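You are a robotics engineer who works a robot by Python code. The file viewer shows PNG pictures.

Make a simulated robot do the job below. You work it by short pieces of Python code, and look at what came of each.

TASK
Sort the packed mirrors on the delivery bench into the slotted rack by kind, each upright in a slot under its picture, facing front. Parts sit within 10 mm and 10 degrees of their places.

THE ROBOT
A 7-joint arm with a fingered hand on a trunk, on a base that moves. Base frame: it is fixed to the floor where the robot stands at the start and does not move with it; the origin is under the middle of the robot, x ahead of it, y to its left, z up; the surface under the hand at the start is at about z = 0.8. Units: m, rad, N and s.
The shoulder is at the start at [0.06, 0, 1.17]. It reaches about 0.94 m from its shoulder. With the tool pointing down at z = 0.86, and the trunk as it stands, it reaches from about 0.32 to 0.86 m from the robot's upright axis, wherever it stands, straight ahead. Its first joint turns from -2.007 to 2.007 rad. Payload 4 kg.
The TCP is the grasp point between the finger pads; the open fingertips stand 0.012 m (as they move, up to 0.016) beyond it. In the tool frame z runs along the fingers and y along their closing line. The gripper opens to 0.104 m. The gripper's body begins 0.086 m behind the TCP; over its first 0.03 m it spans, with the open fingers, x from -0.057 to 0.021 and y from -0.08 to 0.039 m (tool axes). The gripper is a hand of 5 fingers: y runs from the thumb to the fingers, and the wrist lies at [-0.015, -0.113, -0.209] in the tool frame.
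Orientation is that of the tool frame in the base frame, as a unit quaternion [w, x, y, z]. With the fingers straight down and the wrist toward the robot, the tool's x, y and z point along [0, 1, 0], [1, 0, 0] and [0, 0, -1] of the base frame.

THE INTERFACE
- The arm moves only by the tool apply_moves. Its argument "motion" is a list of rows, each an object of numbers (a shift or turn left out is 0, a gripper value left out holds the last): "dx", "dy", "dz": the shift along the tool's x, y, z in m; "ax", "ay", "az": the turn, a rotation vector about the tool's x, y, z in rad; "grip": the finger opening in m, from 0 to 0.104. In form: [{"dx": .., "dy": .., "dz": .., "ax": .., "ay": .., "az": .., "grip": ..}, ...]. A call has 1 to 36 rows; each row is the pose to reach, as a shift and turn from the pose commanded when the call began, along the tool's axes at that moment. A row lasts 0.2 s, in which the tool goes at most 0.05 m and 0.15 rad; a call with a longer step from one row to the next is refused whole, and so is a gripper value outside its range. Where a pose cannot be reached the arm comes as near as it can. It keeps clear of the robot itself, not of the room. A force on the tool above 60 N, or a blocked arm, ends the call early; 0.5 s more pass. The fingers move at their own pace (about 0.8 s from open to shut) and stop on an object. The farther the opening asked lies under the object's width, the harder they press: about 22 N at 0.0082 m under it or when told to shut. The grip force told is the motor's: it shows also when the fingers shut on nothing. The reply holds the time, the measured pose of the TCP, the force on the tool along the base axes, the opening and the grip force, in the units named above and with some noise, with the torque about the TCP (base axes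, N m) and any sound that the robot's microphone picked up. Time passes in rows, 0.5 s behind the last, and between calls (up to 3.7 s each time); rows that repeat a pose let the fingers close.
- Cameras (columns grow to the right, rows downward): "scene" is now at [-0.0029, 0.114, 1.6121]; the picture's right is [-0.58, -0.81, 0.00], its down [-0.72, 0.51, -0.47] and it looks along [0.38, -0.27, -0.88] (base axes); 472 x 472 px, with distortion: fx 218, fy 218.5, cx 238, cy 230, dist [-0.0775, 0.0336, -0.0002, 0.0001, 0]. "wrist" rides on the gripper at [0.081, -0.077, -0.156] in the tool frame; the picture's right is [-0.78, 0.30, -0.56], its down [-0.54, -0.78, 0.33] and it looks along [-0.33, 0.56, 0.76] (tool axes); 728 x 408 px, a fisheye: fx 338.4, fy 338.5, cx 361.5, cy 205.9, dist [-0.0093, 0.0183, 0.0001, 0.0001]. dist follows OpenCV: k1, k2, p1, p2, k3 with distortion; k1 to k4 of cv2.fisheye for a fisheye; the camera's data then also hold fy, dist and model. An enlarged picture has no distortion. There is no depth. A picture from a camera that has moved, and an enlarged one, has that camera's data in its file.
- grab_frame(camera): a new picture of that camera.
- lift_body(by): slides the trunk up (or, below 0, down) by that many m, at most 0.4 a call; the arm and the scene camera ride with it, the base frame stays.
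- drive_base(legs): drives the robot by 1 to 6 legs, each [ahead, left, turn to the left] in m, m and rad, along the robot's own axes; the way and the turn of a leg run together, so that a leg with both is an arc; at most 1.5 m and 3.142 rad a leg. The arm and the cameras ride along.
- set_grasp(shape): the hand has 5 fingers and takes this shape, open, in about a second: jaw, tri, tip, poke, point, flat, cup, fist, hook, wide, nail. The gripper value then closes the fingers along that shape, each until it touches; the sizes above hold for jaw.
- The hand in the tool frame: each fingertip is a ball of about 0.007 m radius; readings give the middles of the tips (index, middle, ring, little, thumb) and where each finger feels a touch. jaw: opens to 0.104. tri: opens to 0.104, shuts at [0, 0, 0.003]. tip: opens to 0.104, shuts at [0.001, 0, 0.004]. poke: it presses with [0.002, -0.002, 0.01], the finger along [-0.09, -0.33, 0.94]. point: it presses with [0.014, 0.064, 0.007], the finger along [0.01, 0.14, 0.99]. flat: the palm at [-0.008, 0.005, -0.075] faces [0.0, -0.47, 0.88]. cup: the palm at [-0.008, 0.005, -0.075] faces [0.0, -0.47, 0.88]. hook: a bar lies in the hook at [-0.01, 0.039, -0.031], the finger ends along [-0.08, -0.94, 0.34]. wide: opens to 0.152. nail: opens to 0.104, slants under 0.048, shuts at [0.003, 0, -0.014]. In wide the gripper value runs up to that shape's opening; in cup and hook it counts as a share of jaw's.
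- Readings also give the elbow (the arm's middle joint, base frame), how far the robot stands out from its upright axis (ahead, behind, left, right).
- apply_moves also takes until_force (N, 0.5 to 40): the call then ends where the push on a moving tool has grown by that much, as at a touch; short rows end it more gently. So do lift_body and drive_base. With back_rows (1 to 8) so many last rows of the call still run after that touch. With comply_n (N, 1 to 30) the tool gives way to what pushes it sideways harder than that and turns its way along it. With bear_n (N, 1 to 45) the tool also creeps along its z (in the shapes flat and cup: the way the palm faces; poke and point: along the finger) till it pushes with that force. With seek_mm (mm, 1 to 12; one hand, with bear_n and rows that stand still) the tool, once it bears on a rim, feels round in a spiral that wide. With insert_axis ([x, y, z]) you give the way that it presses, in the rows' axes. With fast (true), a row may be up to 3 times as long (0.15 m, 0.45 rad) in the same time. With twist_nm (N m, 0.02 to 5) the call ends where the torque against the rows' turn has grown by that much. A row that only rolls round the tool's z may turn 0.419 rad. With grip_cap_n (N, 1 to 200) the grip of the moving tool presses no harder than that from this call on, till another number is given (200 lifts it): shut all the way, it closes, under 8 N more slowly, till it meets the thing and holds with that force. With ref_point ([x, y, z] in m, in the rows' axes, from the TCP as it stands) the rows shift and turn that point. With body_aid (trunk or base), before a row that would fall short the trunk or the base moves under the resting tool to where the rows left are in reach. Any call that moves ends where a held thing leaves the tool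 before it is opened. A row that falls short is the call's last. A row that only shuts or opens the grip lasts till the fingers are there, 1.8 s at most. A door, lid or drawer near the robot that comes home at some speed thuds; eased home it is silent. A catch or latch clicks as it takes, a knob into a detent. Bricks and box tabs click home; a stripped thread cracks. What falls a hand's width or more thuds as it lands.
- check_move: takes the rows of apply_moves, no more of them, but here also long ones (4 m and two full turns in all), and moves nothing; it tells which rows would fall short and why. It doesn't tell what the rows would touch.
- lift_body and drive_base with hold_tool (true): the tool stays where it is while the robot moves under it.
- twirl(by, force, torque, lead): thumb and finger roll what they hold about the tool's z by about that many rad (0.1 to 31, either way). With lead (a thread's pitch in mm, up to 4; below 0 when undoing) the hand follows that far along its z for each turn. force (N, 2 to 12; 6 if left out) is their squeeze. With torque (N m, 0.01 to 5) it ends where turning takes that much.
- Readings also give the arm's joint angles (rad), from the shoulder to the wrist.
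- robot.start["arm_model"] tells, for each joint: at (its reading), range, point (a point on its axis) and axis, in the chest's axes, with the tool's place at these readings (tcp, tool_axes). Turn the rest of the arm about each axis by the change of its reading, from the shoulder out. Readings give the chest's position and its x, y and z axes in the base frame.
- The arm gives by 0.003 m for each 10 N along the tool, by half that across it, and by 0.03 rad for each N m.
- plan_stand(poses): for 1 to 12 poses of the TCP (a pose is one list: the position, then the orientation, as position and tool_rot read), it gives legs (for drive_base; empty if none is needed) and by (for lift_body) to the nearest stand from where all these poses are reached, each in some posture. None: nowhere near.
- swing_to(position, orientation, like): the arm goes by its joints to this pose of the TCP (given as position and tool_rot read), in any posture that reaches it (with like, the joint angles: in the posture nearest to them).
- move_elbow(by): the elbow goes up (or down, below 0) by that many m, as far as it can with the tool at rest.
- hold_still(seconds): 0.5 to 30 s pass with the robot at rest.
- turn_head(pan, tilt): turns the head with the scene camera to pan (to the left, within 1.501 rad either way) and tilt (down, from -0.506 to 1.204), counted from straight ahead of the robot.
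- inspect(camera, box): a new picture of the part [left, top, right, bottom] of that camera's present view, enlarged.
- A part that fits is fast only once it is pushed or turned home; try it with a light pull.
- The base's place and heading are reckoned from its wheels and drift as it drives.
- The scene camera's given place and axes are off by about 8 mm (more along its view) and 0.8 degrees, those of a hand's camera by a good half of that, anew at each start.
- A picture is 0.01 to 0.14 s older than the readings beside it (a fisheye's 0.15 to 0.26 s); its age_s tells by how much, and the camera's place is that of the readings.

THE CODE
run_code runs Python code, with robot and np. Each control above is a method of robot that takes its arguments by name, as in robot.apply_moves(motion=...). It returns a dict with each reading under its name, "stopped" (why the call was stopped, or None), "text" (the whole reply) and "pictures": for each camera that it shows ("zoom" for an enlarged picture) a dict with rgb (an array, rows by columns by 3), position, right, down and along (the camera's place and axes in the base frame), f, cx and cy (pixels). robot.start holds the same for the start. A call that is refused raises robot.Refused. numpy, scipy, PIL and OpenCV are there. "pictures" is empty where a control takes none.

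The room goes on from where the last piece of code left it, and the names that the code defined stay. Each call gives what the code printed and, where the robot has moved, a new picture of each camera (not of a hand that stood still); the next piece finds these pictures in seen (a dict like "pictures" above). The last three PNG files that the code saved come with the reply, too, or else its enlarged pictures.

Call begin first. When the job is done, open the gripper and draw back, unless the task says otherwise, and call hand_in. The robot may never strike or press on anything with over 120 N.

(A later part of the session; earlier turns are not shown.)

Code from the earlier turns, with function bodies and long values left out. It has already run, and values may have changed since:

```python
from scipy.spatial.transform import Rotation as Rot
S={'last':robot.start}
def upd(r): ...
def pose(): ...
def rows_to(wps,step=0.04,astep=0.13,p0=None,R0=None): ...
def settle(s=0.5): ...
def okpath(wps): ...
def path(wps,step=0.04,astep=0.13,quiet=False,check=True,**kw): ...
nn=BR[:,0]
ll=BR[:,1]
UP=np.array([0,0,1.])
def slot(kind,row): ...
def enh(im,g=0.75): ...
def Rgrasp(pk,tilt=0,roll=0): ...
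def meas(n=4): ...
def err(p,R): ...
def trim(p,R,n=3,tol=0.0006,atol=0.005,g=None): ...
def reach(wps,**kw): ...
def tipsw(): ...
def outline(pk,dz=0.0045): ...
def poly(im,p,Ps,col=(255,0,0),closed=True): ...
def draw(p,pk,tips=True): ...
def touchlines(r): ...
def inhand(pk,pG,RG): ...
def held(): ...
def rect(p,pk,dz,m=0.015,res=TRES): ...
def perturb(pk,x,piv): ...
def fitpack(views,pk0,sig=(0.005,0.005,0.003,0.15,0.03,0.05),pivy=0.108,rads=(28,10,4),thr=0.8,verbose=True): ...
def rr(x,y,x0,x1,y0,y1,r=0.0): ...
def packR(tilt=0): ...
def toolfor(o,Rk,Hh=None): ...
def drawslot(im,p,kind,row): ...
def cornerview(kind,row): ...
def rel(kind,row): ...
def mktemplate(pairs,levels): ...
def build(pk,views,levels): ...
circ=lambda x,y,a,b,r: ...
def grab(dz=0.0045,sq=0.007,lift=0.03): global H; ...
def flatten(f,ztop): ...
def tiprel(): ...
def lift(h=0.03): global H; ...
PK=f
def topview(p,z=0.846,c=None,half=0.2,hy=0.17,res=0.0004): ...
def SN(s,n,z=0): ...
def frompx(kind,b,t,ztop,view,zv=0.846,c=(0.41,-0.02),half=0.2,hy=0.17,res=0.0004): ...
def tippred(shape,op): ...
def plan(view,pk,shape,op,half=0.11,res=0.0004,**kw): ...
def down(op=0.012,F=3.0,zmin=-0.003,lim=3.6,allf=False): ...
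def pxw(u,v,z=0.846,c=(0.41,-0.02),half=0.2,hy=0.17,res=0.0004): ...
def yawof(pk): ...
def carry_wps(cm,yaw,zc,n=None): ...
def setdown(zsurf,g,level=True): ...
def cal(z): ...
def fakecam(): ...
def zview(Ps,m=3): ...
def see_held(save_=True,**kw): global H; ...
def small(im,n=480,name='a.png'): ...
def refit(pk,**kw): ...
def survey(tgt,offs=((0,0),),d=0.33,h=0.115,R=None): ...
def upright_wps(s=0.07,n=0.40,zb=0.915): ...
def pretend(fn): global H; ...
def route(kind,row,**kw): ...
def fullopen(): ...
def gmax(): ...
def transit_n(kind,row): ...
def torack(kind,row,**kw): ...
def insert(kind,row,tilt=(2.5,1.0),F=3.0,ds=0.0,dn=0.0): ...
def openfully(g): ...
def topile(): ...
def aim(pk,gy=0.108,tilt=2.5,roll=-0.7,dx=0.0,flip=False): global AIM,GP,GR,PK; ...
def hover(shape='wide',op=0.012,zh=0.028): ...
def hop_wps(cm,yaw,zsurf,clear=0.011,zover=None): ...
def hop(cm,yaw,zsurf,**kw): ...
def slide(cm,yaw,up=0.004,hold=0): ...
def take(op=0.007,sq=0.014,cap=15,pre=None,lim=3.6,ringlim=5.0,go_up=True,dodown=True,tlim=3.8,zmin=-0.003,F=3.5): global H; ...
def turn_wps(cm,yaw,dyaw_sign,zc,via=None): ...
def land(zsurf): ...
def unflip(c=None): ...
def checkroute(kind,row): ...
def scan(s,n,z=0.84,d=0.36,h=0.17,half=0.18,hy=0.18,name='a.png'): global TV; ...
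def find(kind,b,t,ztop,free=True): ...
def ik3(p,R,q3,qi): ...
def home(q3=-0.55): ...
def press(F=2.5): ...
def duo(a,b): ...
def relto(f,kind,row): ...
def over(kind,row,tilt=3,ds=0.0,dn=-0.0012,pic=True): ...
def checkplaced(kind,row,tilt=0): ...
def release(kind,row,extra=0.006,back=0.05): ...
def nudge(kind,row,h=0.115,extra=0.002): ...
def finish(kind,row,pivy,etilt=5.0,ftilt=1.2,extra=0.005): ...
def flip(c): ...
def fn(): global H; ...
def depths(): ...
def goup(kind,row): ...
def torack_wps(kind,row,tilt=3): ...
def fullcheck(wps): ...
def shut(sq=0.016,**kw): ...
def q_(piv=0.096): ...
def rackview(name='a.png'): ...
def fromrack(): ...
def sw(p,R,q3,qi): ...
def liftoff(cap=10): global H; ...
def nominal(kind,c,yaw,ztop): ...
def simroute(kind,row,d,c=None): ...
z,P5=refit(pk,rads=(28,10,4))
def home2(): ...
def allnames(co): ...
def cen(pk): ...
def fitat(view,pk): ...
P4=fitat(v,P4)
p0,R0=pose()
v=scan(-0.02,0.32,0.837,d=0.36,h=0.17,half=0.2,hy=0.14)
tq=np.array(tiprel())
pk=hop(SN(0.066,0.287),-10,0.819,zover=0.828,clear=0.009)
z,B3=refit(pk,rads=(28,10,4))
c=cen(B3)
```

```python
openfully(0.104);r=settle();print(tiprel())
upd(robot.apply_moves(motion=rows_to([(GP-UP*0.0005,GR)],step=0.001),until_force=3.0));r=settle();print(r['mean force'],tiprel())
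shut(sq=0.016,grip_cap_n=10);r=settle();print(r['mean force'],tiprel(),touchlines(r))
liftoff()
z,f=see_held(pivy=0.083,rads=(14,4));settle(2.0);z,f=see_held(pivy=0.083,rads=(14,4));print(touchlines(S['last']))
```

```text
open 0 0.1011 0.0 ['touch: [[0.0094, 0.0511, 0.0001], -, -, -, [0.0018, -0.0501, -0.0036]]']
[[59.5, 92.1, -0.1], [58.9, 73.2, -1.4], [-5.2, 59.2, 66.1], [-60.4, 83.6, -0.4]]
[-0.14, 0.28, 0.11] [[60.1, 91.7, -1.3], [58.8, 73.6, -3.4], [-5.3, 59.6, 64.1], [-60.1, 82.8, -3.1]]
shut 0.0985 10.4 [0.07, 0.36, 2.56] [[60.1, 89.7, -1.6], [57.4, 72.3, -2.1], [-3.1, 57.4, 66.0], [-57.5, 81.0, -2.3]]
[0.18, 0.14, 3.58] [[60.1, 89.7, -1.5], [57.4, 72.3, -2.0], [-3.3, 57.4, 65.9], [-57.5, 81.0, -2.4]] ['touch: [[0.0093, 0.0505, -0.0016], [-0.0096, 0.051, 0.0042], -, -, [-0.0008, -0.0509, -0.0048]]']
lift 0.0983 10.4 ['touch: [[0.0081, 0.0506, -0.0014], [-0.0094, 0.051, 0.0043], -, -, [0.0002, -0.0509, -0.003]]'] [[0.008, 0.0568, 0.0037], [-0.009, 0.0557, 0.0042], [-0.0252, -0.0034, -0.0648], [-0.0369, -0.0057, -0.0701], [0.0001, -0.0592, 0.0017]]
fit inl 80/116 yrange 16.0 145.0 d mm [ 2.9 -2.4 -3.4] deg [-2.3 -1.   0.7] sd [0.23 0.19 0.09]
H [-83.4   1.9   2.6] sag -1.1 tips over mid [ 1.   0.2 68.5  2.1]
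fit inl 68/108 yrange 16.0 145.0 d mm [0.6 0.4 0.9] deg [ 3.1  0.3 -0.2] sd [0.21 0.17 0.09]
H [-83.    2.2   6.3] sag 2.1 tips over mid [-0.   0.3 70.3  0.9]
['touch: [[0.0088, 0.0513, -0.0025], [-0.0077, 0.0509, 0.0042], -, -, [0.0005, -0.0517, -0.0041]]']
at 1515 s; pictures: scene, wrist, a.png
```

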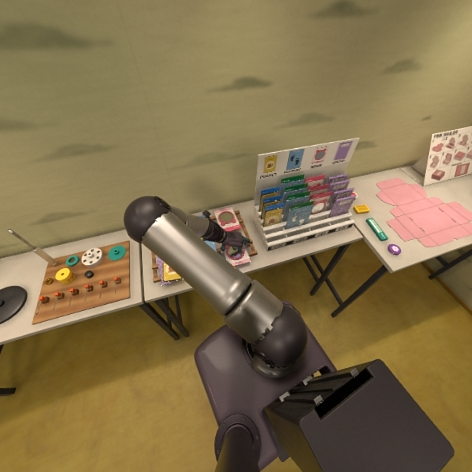

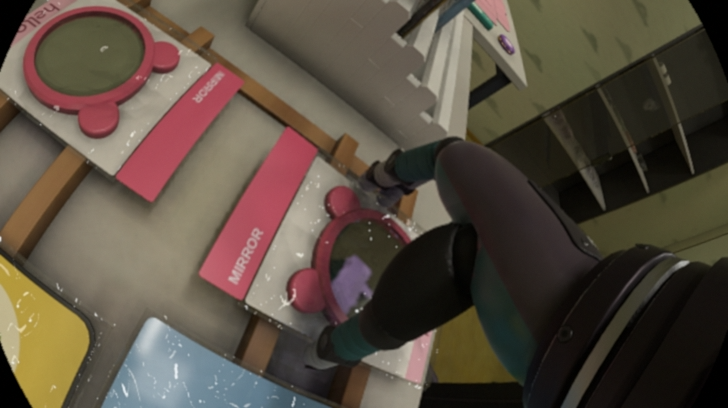

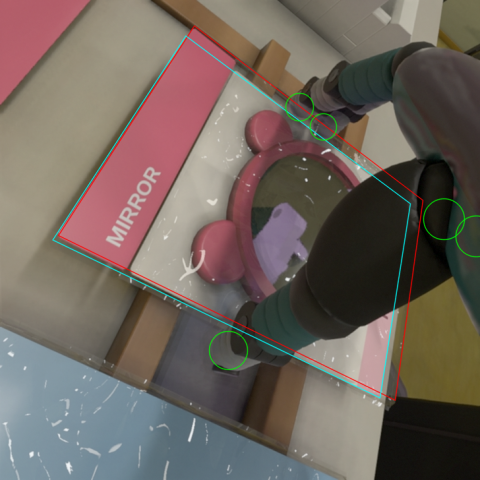

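```python
goup('B',3);print(touchlines(S['last']))
z,f=torack('B',3,pivy=0.083);a=draw(z,f)
z,f=see_held(save_=False,pivy=0.083,rads=(14,4))
im=over('B',3,tilt=5);duo(a,im)
```

```text
t 1518.3 pos [ 0.3877 -0.1779  1.0439] q [ 0.063  0.699 -0.069  0.709] F [1.1, 0.7, 0.0] w 0.0953 gf 10.1 stop None
[-0.871, 1.714, -1.129, 1.906, 1.18, -0.461, 2.224] 10.1
['touch: [[0.009, 0.051, -0.0021], [-0.0087, 0.0498, 0.0037], -, -, [-0.0002, -0.0505, -0.0044]]']
t 1523.5 pos [ 0.1807 -0.5387  0.9697] q [ 0.061  0.699 -0.069  0.709] F [-0.4, -0.1, -0.7] w 0.0955 gf 10.1 stop None
[0.401, 1.751, -1.011, 1.609, 0.384, -1.339, 2.599] [0.1541, -0.1338, 1.1339] ['touch: [[0.0084, 0.0503, -0.001], [-0.0091, 0.0494, 0.0038], -, -, [-0.0002, -0.0514, -0.0035]]']
fit inl 65/90 yrange 16.0 145.0 d mm [-2.9 -0.4  2.4] deg [ 1.  -0.2 -0.6] sd [0.19 0.15 0.08]
H [-83.4  -1.5   5.3] sag 3.1 tips over mid [-2.  -2.6 68.4 -1.5]
fit inl 65/89 yrange 16.0 145.0 d mm [-0.1  0.   0. ] deg [-0.  -0.1 -0.1] sd [0.2  0.16 0.09]
H [-83.4  -1.7   5.3] sag 3.1 tips over mid [-2.1 -3.1 68.3 -2.2]
trim 0 [ 0.  -0.8 -1.1] [ 0.44 -0.3   0.16]
bottom s,n,z mm [-0.  -1.7 43.1]  tilt,yaw,roll [ 4.8 -0.1  0.5]
at 1528 s; pictures: scene, wrist, a.png
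```

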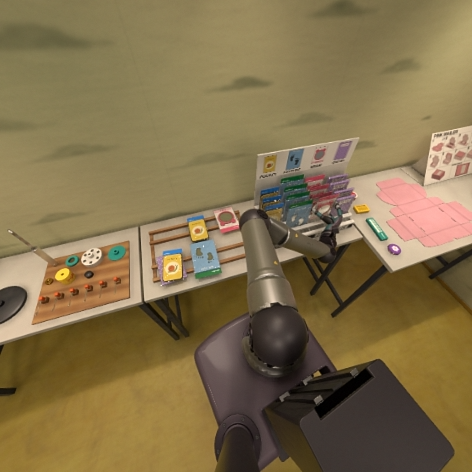

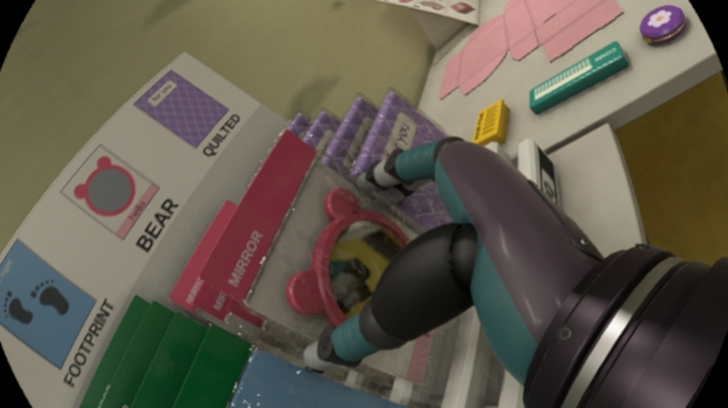

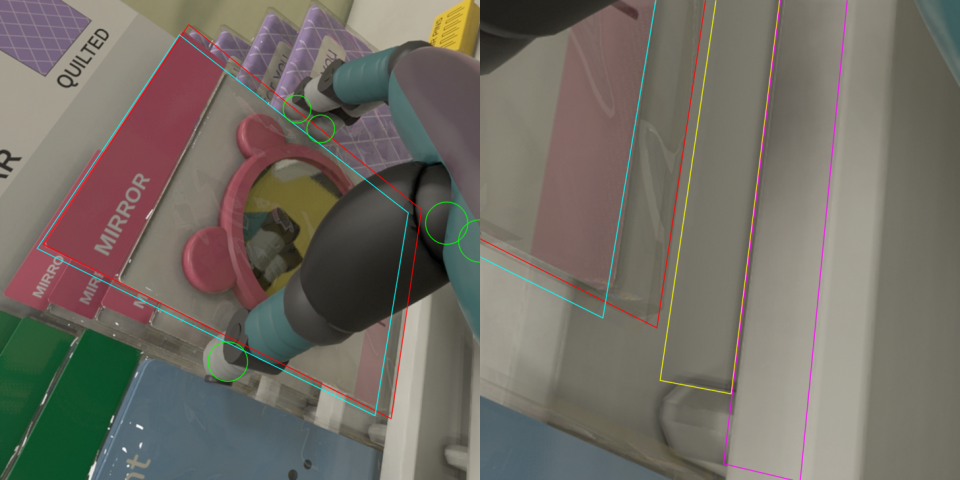

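```python
dz=insert('B',3,tilt=(4.6,3.6),dn=-0.0003)
assert dz<0.008
z,f=release('B',3,extra=0.005)
tl=np.degrees(Rot.from_matrix(packR(0).T@f['R']).as_rotvec())[0]
if tl>2.5: z,f=nudge('B',3)
a=draw(z,f,False)
for k in 'QF':
    try: z2,f2=checkplaced(k,3)
    except Exception as e: print(k,e)
small(a)
```

```text
insert True bottom s,n,z mm [ 1.4 -0.5  9.7]  tilt,yaw,roll [ 4.6  0.1 -0.4] [-2.0, 0.21, -1.0] 9.7 ['touch: [[0.0084, 0.0509, 0.0002], [-0.0085, 0.05, 0.0042], -, -, [-0.0005, -0.0556, -0.0013]]']
Traceback (most recent call last):
  File "code176", line 2, in <module>
    assert dz<0.008
           ^^^^^^^^
AssertionError
at 1531 s; pictures: scene, wrist
```

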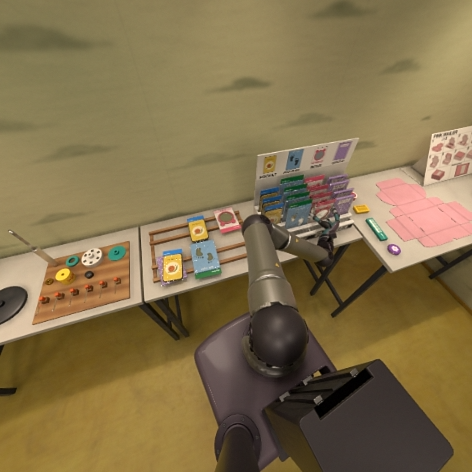

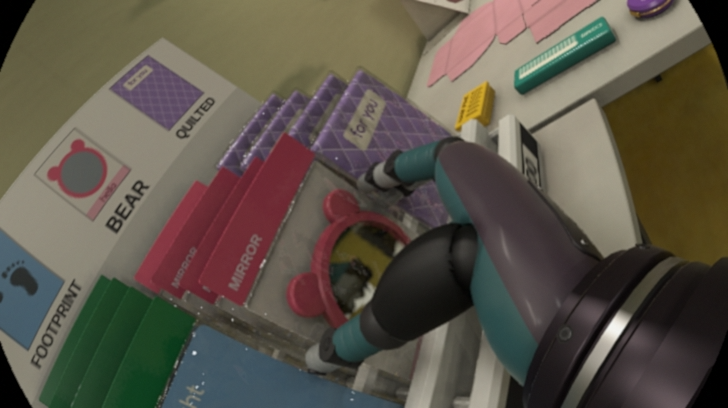

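```python
p2,R2_=toolfor(slot('B',3)-UP*0.003-nn*0.0008,packR(4.8))
r=upd(robot.apply_moves(motion=rows_to([(p2,R2_)],step=0.002),until_force=2.5));print(r['stopped']);r=settle();print(rel('B',3),r['mean force'],touchlines(r))
z,f=see_held(pivy=0.04,rads=(28,10,4));print(rel('B',3))
```

```text
stopped in row 7: the force on the tool changed by as much as was asked; the commanded pose now lies on the row's line, as far along as the tool got
bottom s,n,z mm [-1.5 -1.3 -1.8]  tilt,yaw,roll [ 4.6  0.1 -0.1] [-1.28, -0.18, 1.06] ['touch: [[0.0088, 0.0493, -0.0006], [-0.0094, 0.05, 0.0057], -, -, [-0.0001, -0.0549, -0.0007]]']
fit inl 58/80 yrange 35.0 145.0 d mm [-0.2  0.6 -1.1] deg [-0.2 -0.3 -0.2] sd [0.25 0.2  0.1 ]
H [-82.7  -2.1   6.2] sag 2.8 tips over mid [-1.4 -2.1 69.6  0.3]
bottom s,n,z mm [-1.9 -0.2 -1.1]  tilt,yaw,roll [ 4.3 -0.1 -0.3]
at 1535 s; pictures: scene, wrist, a.png
```

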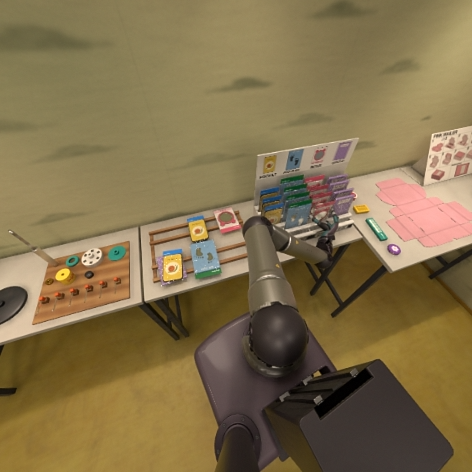

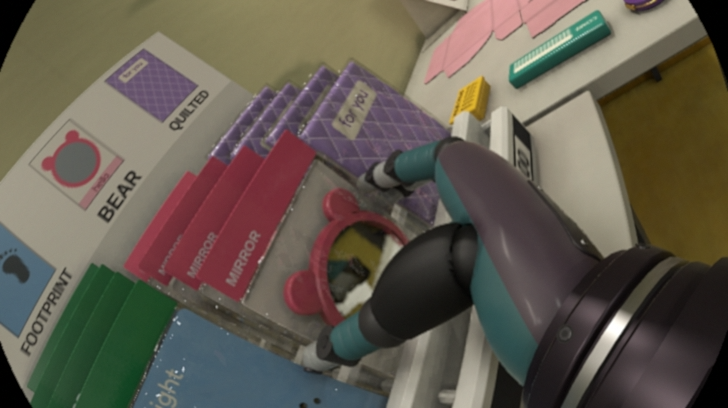

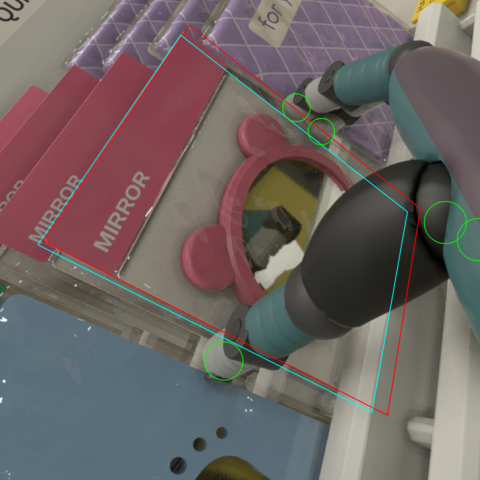

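```python
z,f=release('B',3,extra=0.004)
tl=np.degrees(Rot.from_matrix(packR(0).T@f['R']).as_rotvec())[0]
if tl>2.5: z,f=nudge('B',3)
a=draw(z,f,False)
for k in 'QF':
    try: z2,f2=checkplaced(k,3)
    except Exception as e: print(k,e)
small(a)
```

```text
open 3 0.0935 0.0 ['touch: [[0.0081, 0.049, 0.0007], -, -, -, [-0.0015, -0.057, 0.0017]]']
t 1540.0 pos [ 0.2015 -0.5445  0.9142] q [ 0.067  0.695 -0.057  0.713] F [-0.8, 0.0, 0.0] w 0.0975 gf 0.1 stop stopped in row 4: the force on the tool changed by as much as was asked; the commanded pose now lies on the row's line, as far along as the tool got
fit inl 75/97 yrange 35.0 145.0 d mm [-2.3  0.6 -4. ] deg [-3.8 -0.9 -0.4] sd [0.36 0.26 0.07]
placed B 3 bottom s,n,z [-3.1 -3.1  0.9] [-3.8 -0.9 -0.4]
fit inl 223/233 yrange 8.0 133.0 d mm [ 2.1  1.5 -5. ] deg [-4.   0.  -0.2] sd [0.08 0.08 0.06]
placed Q 3 bottom s,n,z [ 1.8 -2.5  1.7] [-4.   0.  -0.2]
fit inl 253/260 yrange 50.0 171.0 d mm [-0.3 -0.1 -4.7] deg [-3.6 -0.3 -0.2] sd [0.19 0.19 0.05]
placed F 3 bottom s,n,z [-0.6 -2.1  0.1] [-3.6 -0.3 -0.2]
at 1542 s; pictures: scene, wrist, a.png
```

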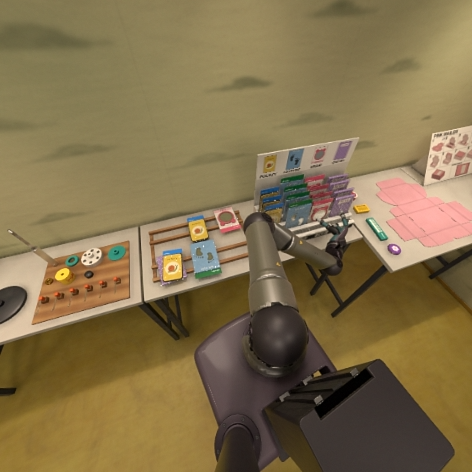

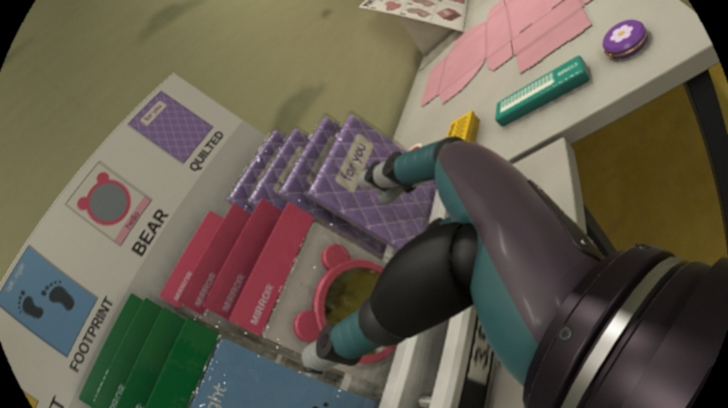

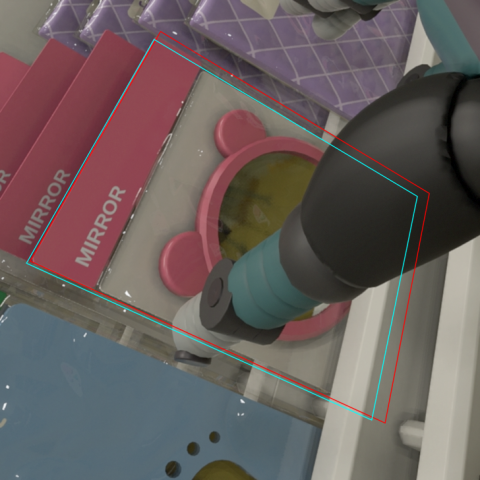

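```python
topile();home2()
v=scan(-0.16,0.33,0.837,d=0.36,h=0.15,half=0.16,hy=0.14,name='b.png')
P4=fitat(v,P4);c=cen(P4);print(-c@ll,c@nn,P4['yaw'])
aim(P4,gy=0.088,tilt=-1,roll=-0.3);z=hover('tri',op=0.012);small(draw(z,PK))
assert checkroute('P',3)
down(op=0.010,F=4.5,zmin=0.001);shut(sq=0.014,grip_cap_n=10);r=settle();print(tiprel(),touchlines(r))
```

```text
[-0.529, 0.846, -0.77, 1.379, 0.127, 1.138, 1.641]
[-0.529, 0.846, -0.77, 1.379, 0.127, 1.138, 1.641] [0.0626, 0.1359, 1.4315] [-0.2221, 0.0016, 1.1974]
[-0.942, 0.82, -0.74, 1.559, 0.148, 1.145, 1.995]
-0.20747790161693844 0.29289582747430254 -16.187419822210956
[-0.805, 1.344, -0.663, 1.112, 0.202, 1.272, 2.197]
fit inl 203/206 yrange 8.0 145.0 d mm [-0.1 -0.6 -0.1] deg [ 0.  0. -0.] sd [0.04 0.04 0.04]
every row is in reach
trim 0 [ 0.   0.3 -0.2] [ 0.06 -0.12  0.02]
down [1.1 1.2 1.6] [-0.12, 0.55, 1.97] ['touch: [-, -, -, -, [0.0019, -0.0563, 0.0089]]'] [[53.3, 98.0, -2.8], [53.3, 79.7, -2.6], [-7.9, 65.0, 56.8], [-56.0, 88.7, 1.0]]
shut 0.0844 9.9 [0.3, 0.99, 5.55] [[47.4, 95.9, -0.0], [47.4, 79.3, 0.1], [-7.4, 63.5, 68.8], [-49.7, 86.8, 1.2]]
[[47.6, 95.8, -0.0], [47.6, 79.2, 0.1], [-6.6, 63.2, 70.0], [-49.5, 86.7, 1.2]] ['touch: [[0.0092, 0.0445, 0.0033], [-0.0083, 0.0446, 0.0065], -, -, [0.0008, -0.0467, 0.0055]]']
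at 1561 s; pictures: scene, wrist, b.png, a.png
```

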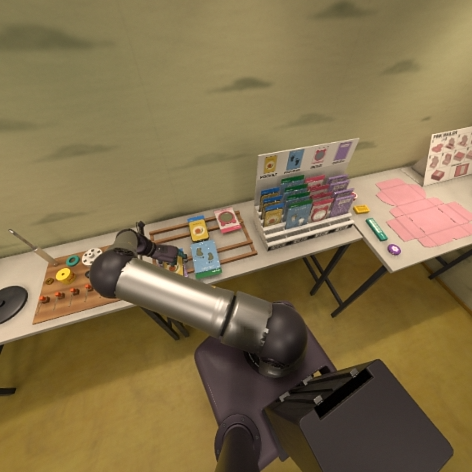

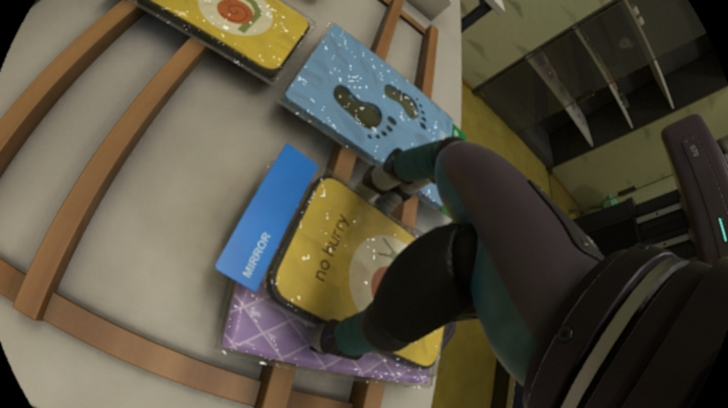

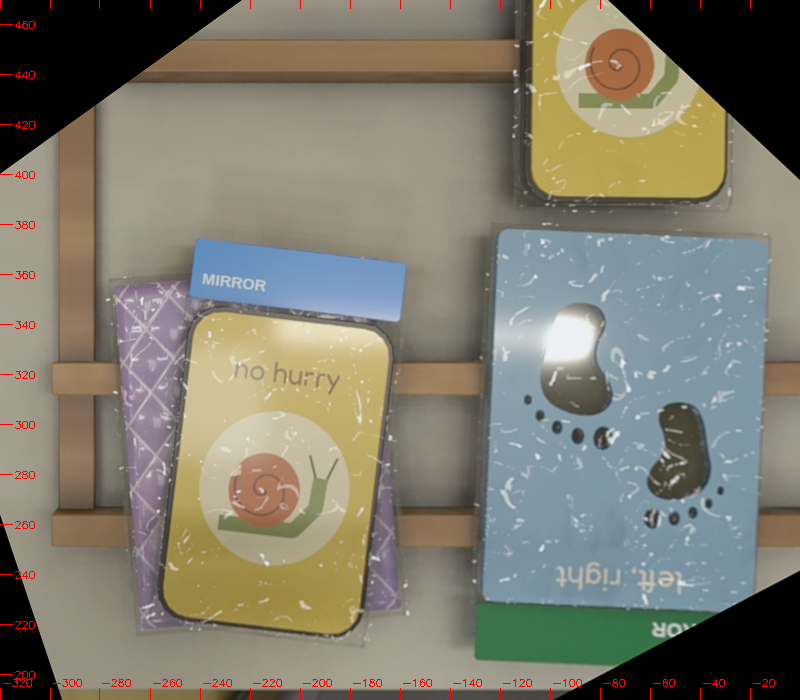

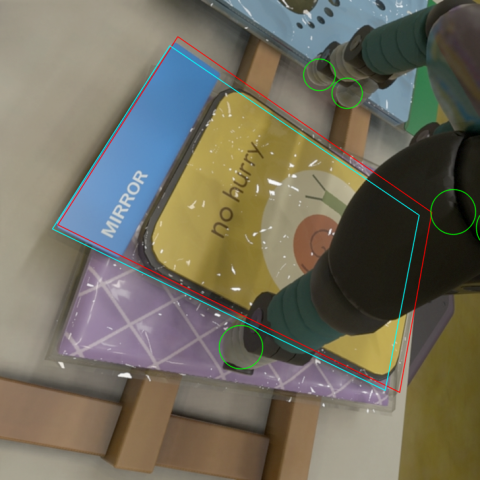

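```python
liftoff()
z,f=see_held(pivy=0.088,rads=(14,4),save_=False)
dd=depths();assert max(dd[[0,1,4]])<3.6 and f['inl']>80
goup('P',3);print(touchlines(S['last']))
finish('P',3,0.088,etilt=4,ftilt=2.5,extra=0.006)
```

```text
lift 0.0844 9.9 ['touch: [[0.0087, 0.0436, 0.0023], [-0.0084, 0.0438, 0.0042], -, -, [0.0, -0.042, 0.0021]]'] [[0.0089, 0.0491, 0.0038], [-0.0083, 0.0491, 0.0036], [-0.0251, -0.0056, -0.0652], [-0.0367, -0.0058, -0.0698], [0.0004, -0.0464, 0.0032]]
fit inl 172/178 yrange 16.0 145.0 d mm [ 0.6 -1.2  0.3] deg [ 4.   0.3 -0.9] sd [0.17 0.15 0.07]
H [-87.8   0.8  11.8] sag 5.1 tips over mid [-0.7  1.1 71.4 -0.2]
t 1566.1 pos [ 0.3848 -0.1751  1.0463] q [ 0.064  0.72  -0.055  0.689] F [-0.3, 0.6, -1.7] w 0.083 gf 10.2 stop None
[-0.942, 1.85, -1.251, 1.943, 0.908, -0.305, 2.55] 10.2
['touch: [[0.0087, 0.0436, 0.0033], [-0.0093, 0.044, 0.0037], -, -, [-0.0003, -0.0416, 0.0028]]']
t 1569.0 pos [ 0.2211 -0.3119  0.9772] q [ 0.063  0.716 -0.056  0.693] F [0.1, -0.5, -1.4] w 0.0836 gf 9.9 stop None
[-0.389, 1.815, -0.86, 2.108, 0.801, -1.171, 2.649] [0.1539, 0.1304, 1.1146] ['touch: [[0.0077, 0.044, 0.0025], [-0.0085, 0.0448, 0.0031], -, -, [-0.0003, -0.0419, 0.0012]]']
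fit inl 180/220 yrange 16.0 145.0 d mm [-0.2 -0.5  0.4] deg [-0.6 -0.1  0.8] sd [0.2  0.19 0.07]
H [-88.4   1.8  10.5] sag 4.5 tips over mid [-1.1  0.5 70.8  0.4]
trim 0 [ 0.4  0.4 -1.7] [-0.09 -0.09  0.07]
bottom s,n,z mm [ 0.3 -1.7 43.7]  tilt,yaw,roll [ 3.9 -0.1 -0.1]
insert True bottom s,n,z mm [ 0.2  0.4 -0.9]  tilt,yaw,roll [ 2.8 -0.2  0.1] [-0.26, 0.2, 1.15] 9.6 ['touch: [[0.0086, 0.0442, 0.0026], [-0.0093, 0.0441, 0.0031], -, -, [0.0006, -0.042, 0.0034]]']
open 0 0.0905 0.0 ['touch: [-, [-0.0097, 0.0608, 0.0064], -, -, -]']
fit inl 155/190 yrange 35.0 145.0 d mm [-0.4  0.9  3. ] deg [-0.3  0.8  0.1] sd [0.25 0.27 0.06]
placed P 3 bottom s,n,z [-0.1 -3.5  0.9] [-0.3  0.8  0.1]
at 1582 s; pictures: scene, wrist, a.png
```

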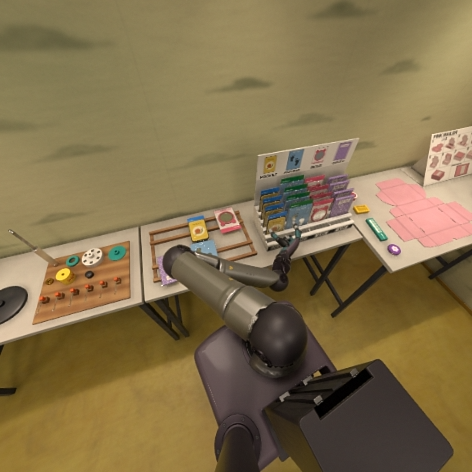

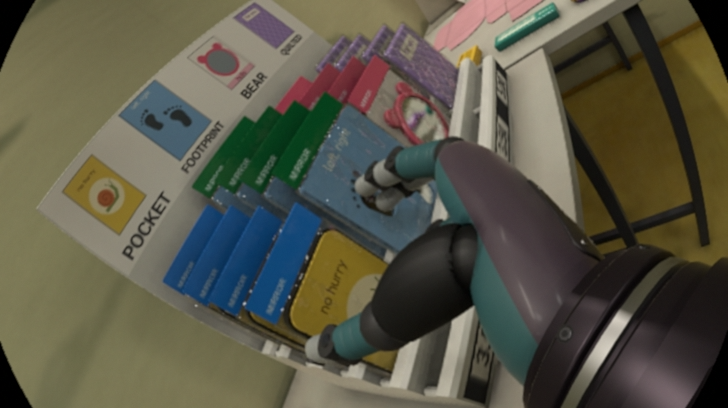

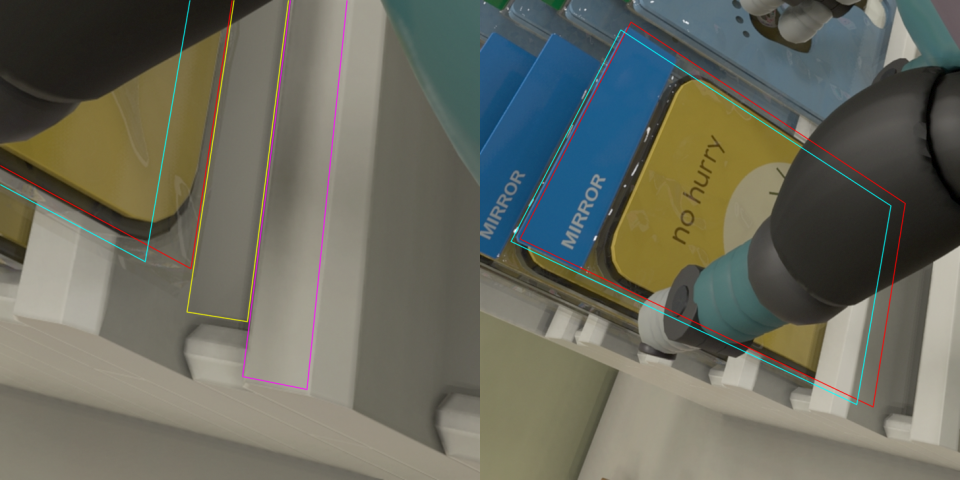

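```python
z2,f2=checkplaced('F',3)
topile();home2()
v=scan(-0.09,0.37,0.828,d=0.44,h=0.22,half=0.25,hy=0.2)
```

```text
fit inl 136/142 yrange 30.0 171.0 d mm [ 3.3 -0.  -4.3] deg [-5.  -0.2 -0.3] sd [0.15 0.14 0.09]
placed F 3 bottom s,n,z [ 2.6 -5.   0.4] [-5.  -0.2 -0.3]
[-0.422, 0.782, -0.56, 1.379, -0.059, 1.136, 1.765]
[-0.422, 0.782, -0.56, 1.379, -0.059, 1.136, 1.765] [0.0615, 0.1027, 1.4469] [-0.2227, 0.0008, 1.1967]
[-0.682, 0.668, -0.559, 1.468, -0.07, 1.251, 1.974]
at 1588 s; pictures: scene, wrist, a.png
```

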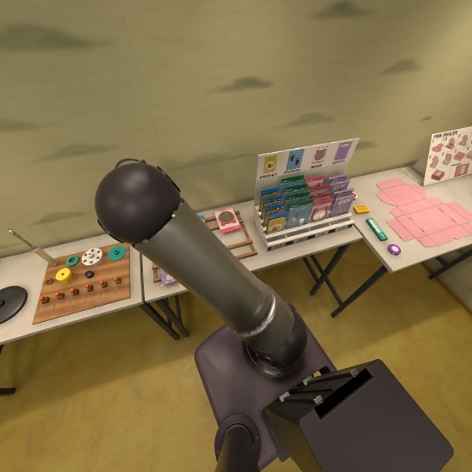

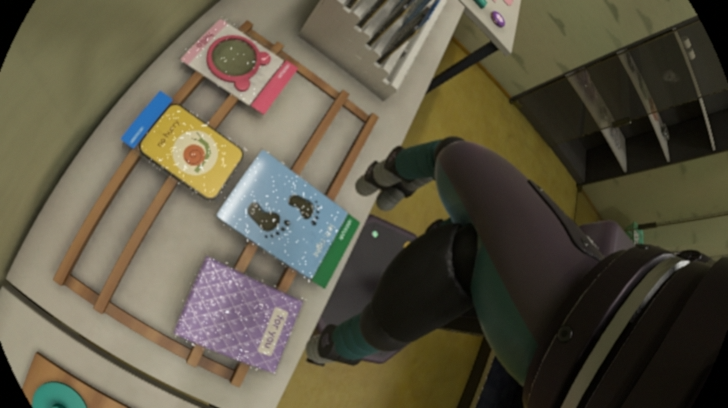

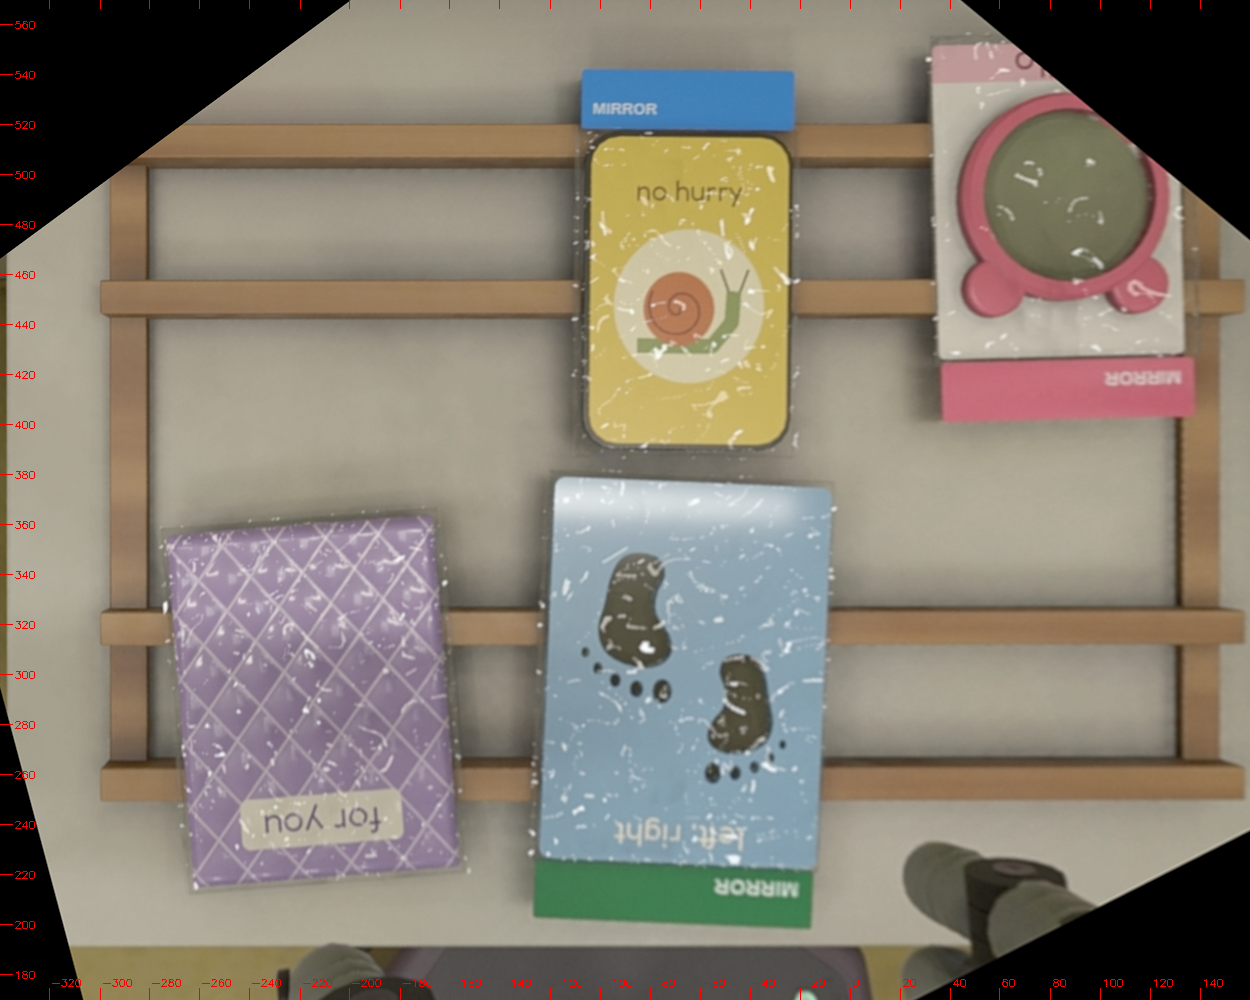

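```python
F4=find('F',(693,477),(672,922),0.828)
Q4=find('Q',(298,517),(328,882),0.828)
P5=fitat(v,P5);ped=cen(P5);print(-ped@ll,ped@nn,P5['yaw'])
small(plan(v,F4,'wide',0.12,gy=0.102,tilt=2,roll=-0.5),500,'b.png')
flip(SN(-0.1,0.36,0.99))
aim(F4,gy=0.102,tilt=2,roll=-0.5);z=hover();small(draw(z,PK))
print(okpath(pretend(lambda: turn_wps(ped-nn*0.006,P5['yaw'],-1,0.862,via=SN(-0.08,0.38)))))
```

```text
fit inl 246/261 yrange 30.0 171.0 d mm [-0.8  0.7 -1.6] deg [ 0.3 -0.4  0.1] sd [0.16 0.18 0.04]
corner z [0.8254 0.8262 0.8272 0.8265]
fit inl 239/263 yrange 30.0 171.0 d mm [ 0.4 -0.4 -0.1] deg [-0. -0.  0.] sd [0.04 0.04 0.03]
centre s,n -0.0659 0.2882 yaw 167.6
fit inl 220/224 yrange 4.0 136.0 d mm [ 1.   3.2 -0.3] deg [-0.7 -0.3 -0.4] sd [0.28 0.23 0.04]
corner z [0.8287 0.8293 0.8276 0.827 ]
fit inl 220/224 yrange 4.0 136.0 d mm [-0.  -0.  -0.1] deg [-0. -0.  0.] sd [0.04 0.04 0.03]
centre s,n -0.2153 0.2885 yaw 174.5
-0.06351100742245129 0.4660385298392373 -9.99995193662752
cam n 0.198 wrist [ 0.2811 -0.0985  1.0309]
[0.892, 1.281, 1.288, 1.576, -0.876, 0.74, -0.656] [0.0499, -0.2601, 1.2966]
[1.014, 1.602, 1.169, 1.651, -1.005, 0.759, -1.059]
fit inl 193/196 yrange 65.0 171.0 d mm [ 1.7 -0.4  0.2] deg [-0.  -0.   0.1] sd [0.04 0.04 0.04]
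(True, 'every row is in reach')
at 1597 s; pictures: scene, wrist, b.png, a.png
```

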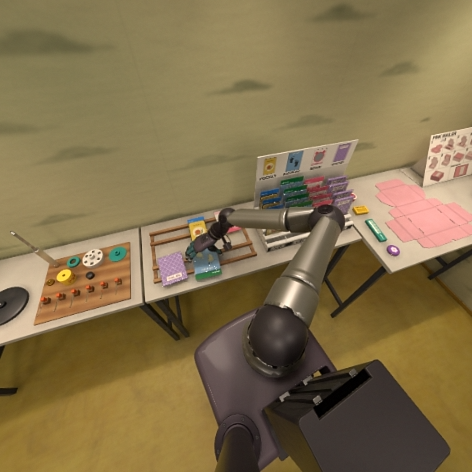

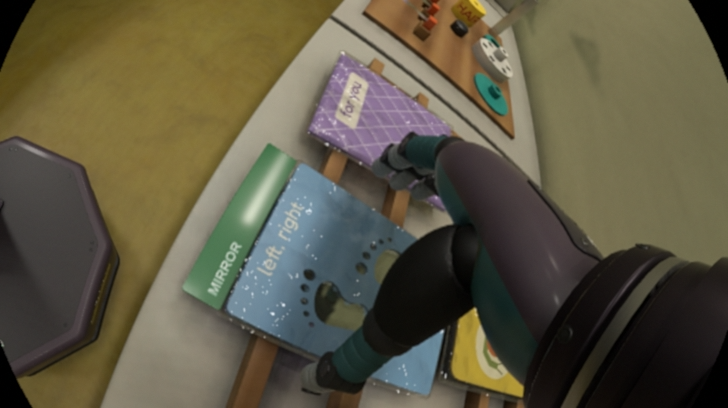

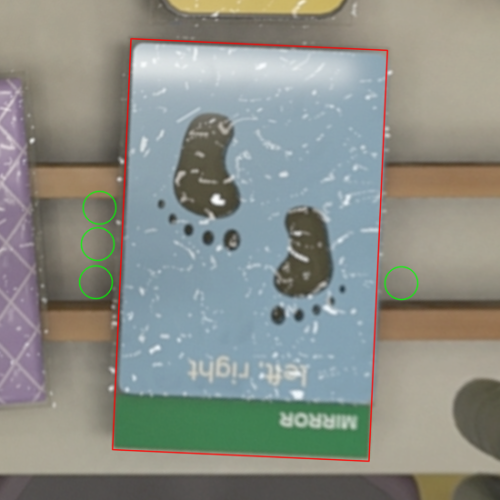

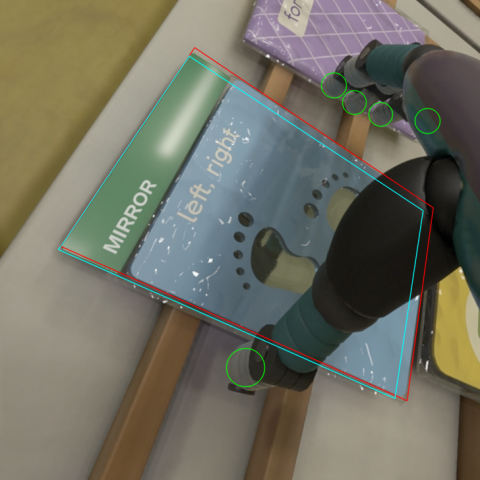

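```python
take(op=0.007,sq=0.03,cap=9,zmin=-0.004,lim=4.5,go_up=False)
tq=np.array(tiprel());print(tq,S['last']['elbow'])
wps=turn_wps(ped-nn*0.006,P5['yaw'],-1,0.856,via=SN(-0.08,0.38))
r=path(wps,step=0.03,astep=0.14);print(r['joint angles'],r['elbow'],touchlines(r));assert not r['stopped']
pk=land(0.828)
z,F4=refit(pk,rads=(28,10,4));small(draw(z,F4));print((cen(F4)-ped)@P5['R'],F4['yaw'])
```

```text
trim 1 [-0.1  0.3  0.2] [-0.06  0.22  0.31]
down [ 1.8  0.6 -2.8] [-0.15, -0.48, 1.4] ['touch: [-, -, [-0.0304, 0.0732, 0.0018], -, -]'] [[68.4, 106.6, -0.2], [67.6, 89.9, -2.8], [69.2, 73.1, 0.6], [-67.0, 100.4, -0.1]]
shut 0.113 9.2 [-0.08, 0.81, 3.98] [[64.8, 107.1, -1.5], [65.0, 89.4, -2.3], [67.2, 73.8, 0.3], [-60.4, 99.9, -2.4]]
lift 0.1124 9.0 ['touch: [[0.0065, 0.058, -0.0047], [-0.011, 0.058, 0.0009], [-0.0273, 0.0582, -0.003], -, [0.0006, -0.0554, -0.0052]]']
[[ 63.9 108.4   5. ]
 [ 62.6  92.    3.6]
 [ 62.6  75.5   6.4]
 [-61.3 102.5   4.8]] [0.0282, -0.2903, 1.1819]
t 1613.4 pos [ 0.4752 -0.018   0.8568] q [ 0.004  0.996 -0.085  0.019] F [0.0, 0.9, -0.9] w 0.1124 gf 9.1 stop None
[-0.476, 1.635, -1.119, 0.716, 0.574, 1.251, 1.787] [0.1446, 0.1644, 1.1809] ['touch: [[0.0059, 0.0567, -0.003], [-0.0114, 0.0569, 0.0017], -, -, [0.0001, -0.056, -0.0027]]']
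set [-0.9 -1.1  9.9] [0.2, -0.2, 0.4]
open 0 0.1218 0.1 []
fit inl 178/186 yrange 57.0 171.0 d mm [2.4 4.8 0.2] deg [-0.  -0.   0.5] sd [0.04 0.04 0.04]
[ 0.0034 -0.0009  0.009 ] -9.575193145759034
at 1619 s; pictures: scene, wrist, a.png
```

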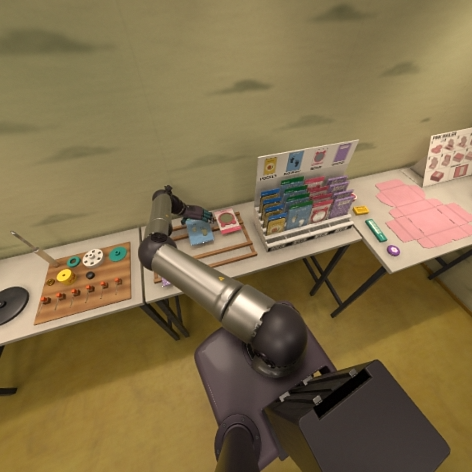

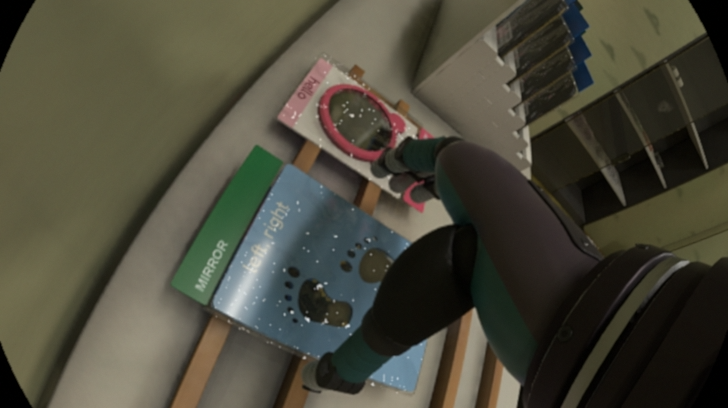

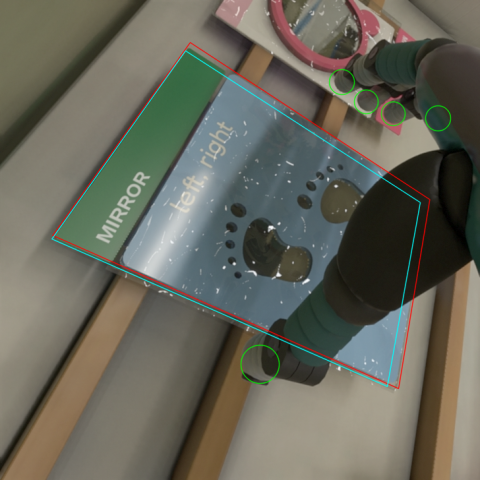

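```python
home2()
aim(F4,gy=0.096,tilt=3,roll=-0.5);z=hover();small(draw(z,PK))
assert checkroute('F',4)
down(op=0.007,lim=4.5,zmin=-0.0055,F=3.5);shut(sq=0.03,grip_cap_n=9);r=settle();print(tiprel(),touchlines(r))
```

```text
t 1622.4 pos [ 0.3779 -0.0435  1.0489] q [-0.102  0.991 -0.086  0.009] F [-0.3, -0.4, -0.4] w 0.1218 gf 0.1 stop None
[-0.384, 0.822, -0.555, 1.367, -0.044, 1.101, 1.738]
[-0.384, 0.822, -0.555, 1.367, -0.044, 1.101, 1.738] [0.075, 0.1012, 1.4449] [-0.2222, 0.0023, 1.2058]
[-0.347, 1.463, -0.567, 0.749, -0.052, 1.18, 1.997]
fit inl 173/181 yrange 57.0 171.0 d mm [-0.3  0.6  0. ] deg [-0.   0.   0.1] sd [0.04 0.04 0.04]
every row is in reach
trim 1 [-0.1 -0.7 -0.5] [-0.1  -0.42  0.33]
down [-1.3  0.5 -5.5] [-0.1, -0.26, 0.21] [] [[66.4, 99.9, -1.7], [66.7, 83.3, -4.9], [67.4, 68.3, -2.0], [-67.8, 95.0, -5.2]]
shut 0.1133 9.2 [-0.5, 0.41, 1.47] [[64.5, 102.2, -5.1], [63.3, 85.4, -6.9], [64.1, 68.3, -5.8], [-60.2, 95.7, -6.7]]
[[64.4, 102.2, -5.1], [63.2, 85.4, -6.9], [64.0, 68.3, -5.8], [-60.3, 95.7, -6.7]] ['touch: [[0.0062, 0.0573, -0.0077], [-0.0109, 0.058, 0.0], [-0.0285, 0.0583, -0.0045], -, [0.0004, -0.0549, -0.0091]]']
at 1634 s; pictures: scene, wrist, a.png
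```

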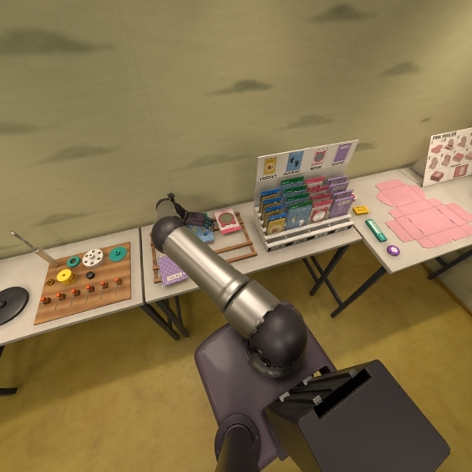

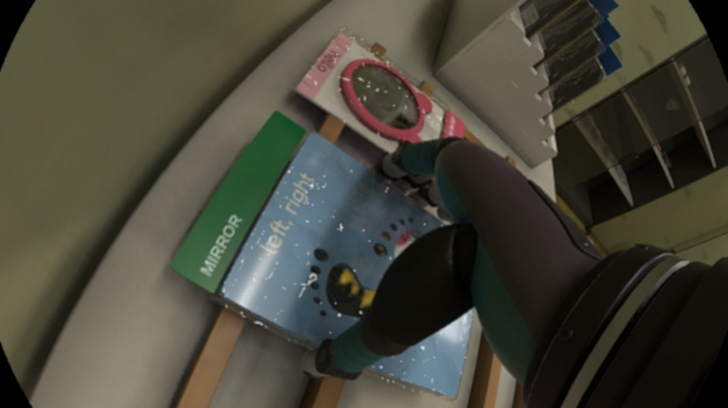

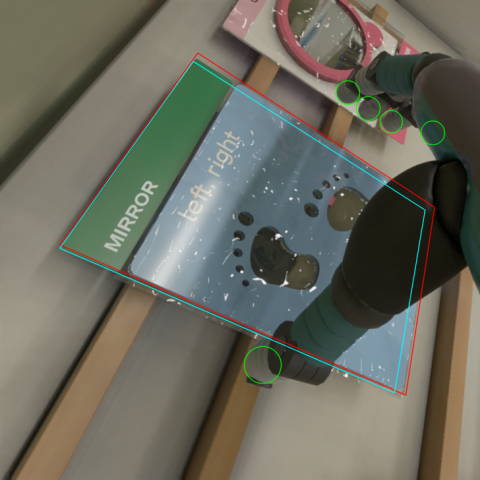

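```python
liftoff(9);goup('F',4);print(touchlines(S['last']))
finish('F',4,0.096,etilt=5.5,ftilt=1.8,extra=0.004)
```

```text
lift 0.1146 9.3 ['touch: [[0.0068, 0.0584, -0.0066], [-0.0117, 0.0577, -0.0002], [-0.0268, 0.0581, -0.0052], -, [0.0002, -0.0552, -0.0071]]'] [[0.0061, 0.0638, 0.0002], [-0.0108, 0.0641, 0.0005], [-0.0272, 0.0626, -0.0021], [-0.0432, 0.0566, -0.019], [-0.0013, -0.0611, 0.0]]
t 1639.7 pos [ 0.3951 -0.1822  1.0561] q [ 0.069  0.666 -0.061  0.74 ] F [-0.3, 0.4, -1.3] w 0.1145 gf 9.1 stop None
[-0.888, 1.857, -1.201, 1.848, 1.351, -0.415, 2.224] 9.1
['touch: [[0.0055, 0.0578, -0.0074], [-0.0105, 0.0575, 0.0011], [-0.0275, 0.0589, -0.0036], -, [0.0006, -0.0552, -0.007]]']
t 1644.3 pos [ 0.1781 -0.4161  0.9677] q [ 0.069  0.666 -0.06   0.74 ] F [-0.3, -0.2, -1.4] w 0.1149 gf 9.0 stop None
[0.082, 1.843, -0.864, 1.869, 0.719, -1.45, 2.641] [0.1722, -0.0241, 1.1116] ['touch: [[0.006, 0.0583, -0.0076], [-0.0109, 0.058, 0.0014], [-0.0268, 0.0583, -0.0047], -, [0.0005, -0.0554, -0.0062]]']
fit inl 203/205 yrange 73.0 171.0 d mm [ 2.5 -0.7 -1.3] deg [-1.3 -0.  -0.3] sd [0.14 0.15 0.05]
H [-96.1   1.1 -11.6] sag -4.3 tips over mid [-3.6 -6.2 -3.8 -4.5]
trim 0 [ 1.1 -0.6 -1.3] [ 0.11  0.27 -0.35]
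bottom s,n,z mm [-0.3 -1.9 43.3]  tilt,yaw,roll [5.8 0.4 0. ]
insert True bottom s,n,z mm [ 1.9 -0.9 -1.7]  tilt,yaw,roll [2.1 0.  0. ] [-0.18, -0.72, 1.28] 9.3 ['touch: [[0.0061, 0.058, -0.0076], [-0.0111, 0.0577, 0.0009], [-0.0267, 0.0562, -0.0042], -, [0.0013, -0.0552, -0.0058]]']
open 0 0.1193 0.1 ['touch: [[0.0068, 0.0587, -0.0085], -, -, -, [0.0013, -0.0554, -0.0084]]']
fit inl 142/142 yrange 100.0 171.0 d mm [ 1.6 -0.8  7.3] deg [ 3.3 -0.3 -0.2] sd [0.34 0.27 0.08]
placed F 4 bottom s,n,z [ 1.2 -1.  -0.6] [ 3.3 -0.3 -0.2]
nudge 0.6 [0.47, 0.2, -0.41] []
fit inl 192/192 yrange 73.0 171.0 d mm [1.8 0.4 0.5] deg [-0.   0.3 -0. ] sd [0.15 0.15 0.04]
placed F 4 bottom s,n,z [ 1.7 -0.6  0.4] [-0.   0.3 -0. ]
at 1664 s; pictures: scene, wrist, a.png
```

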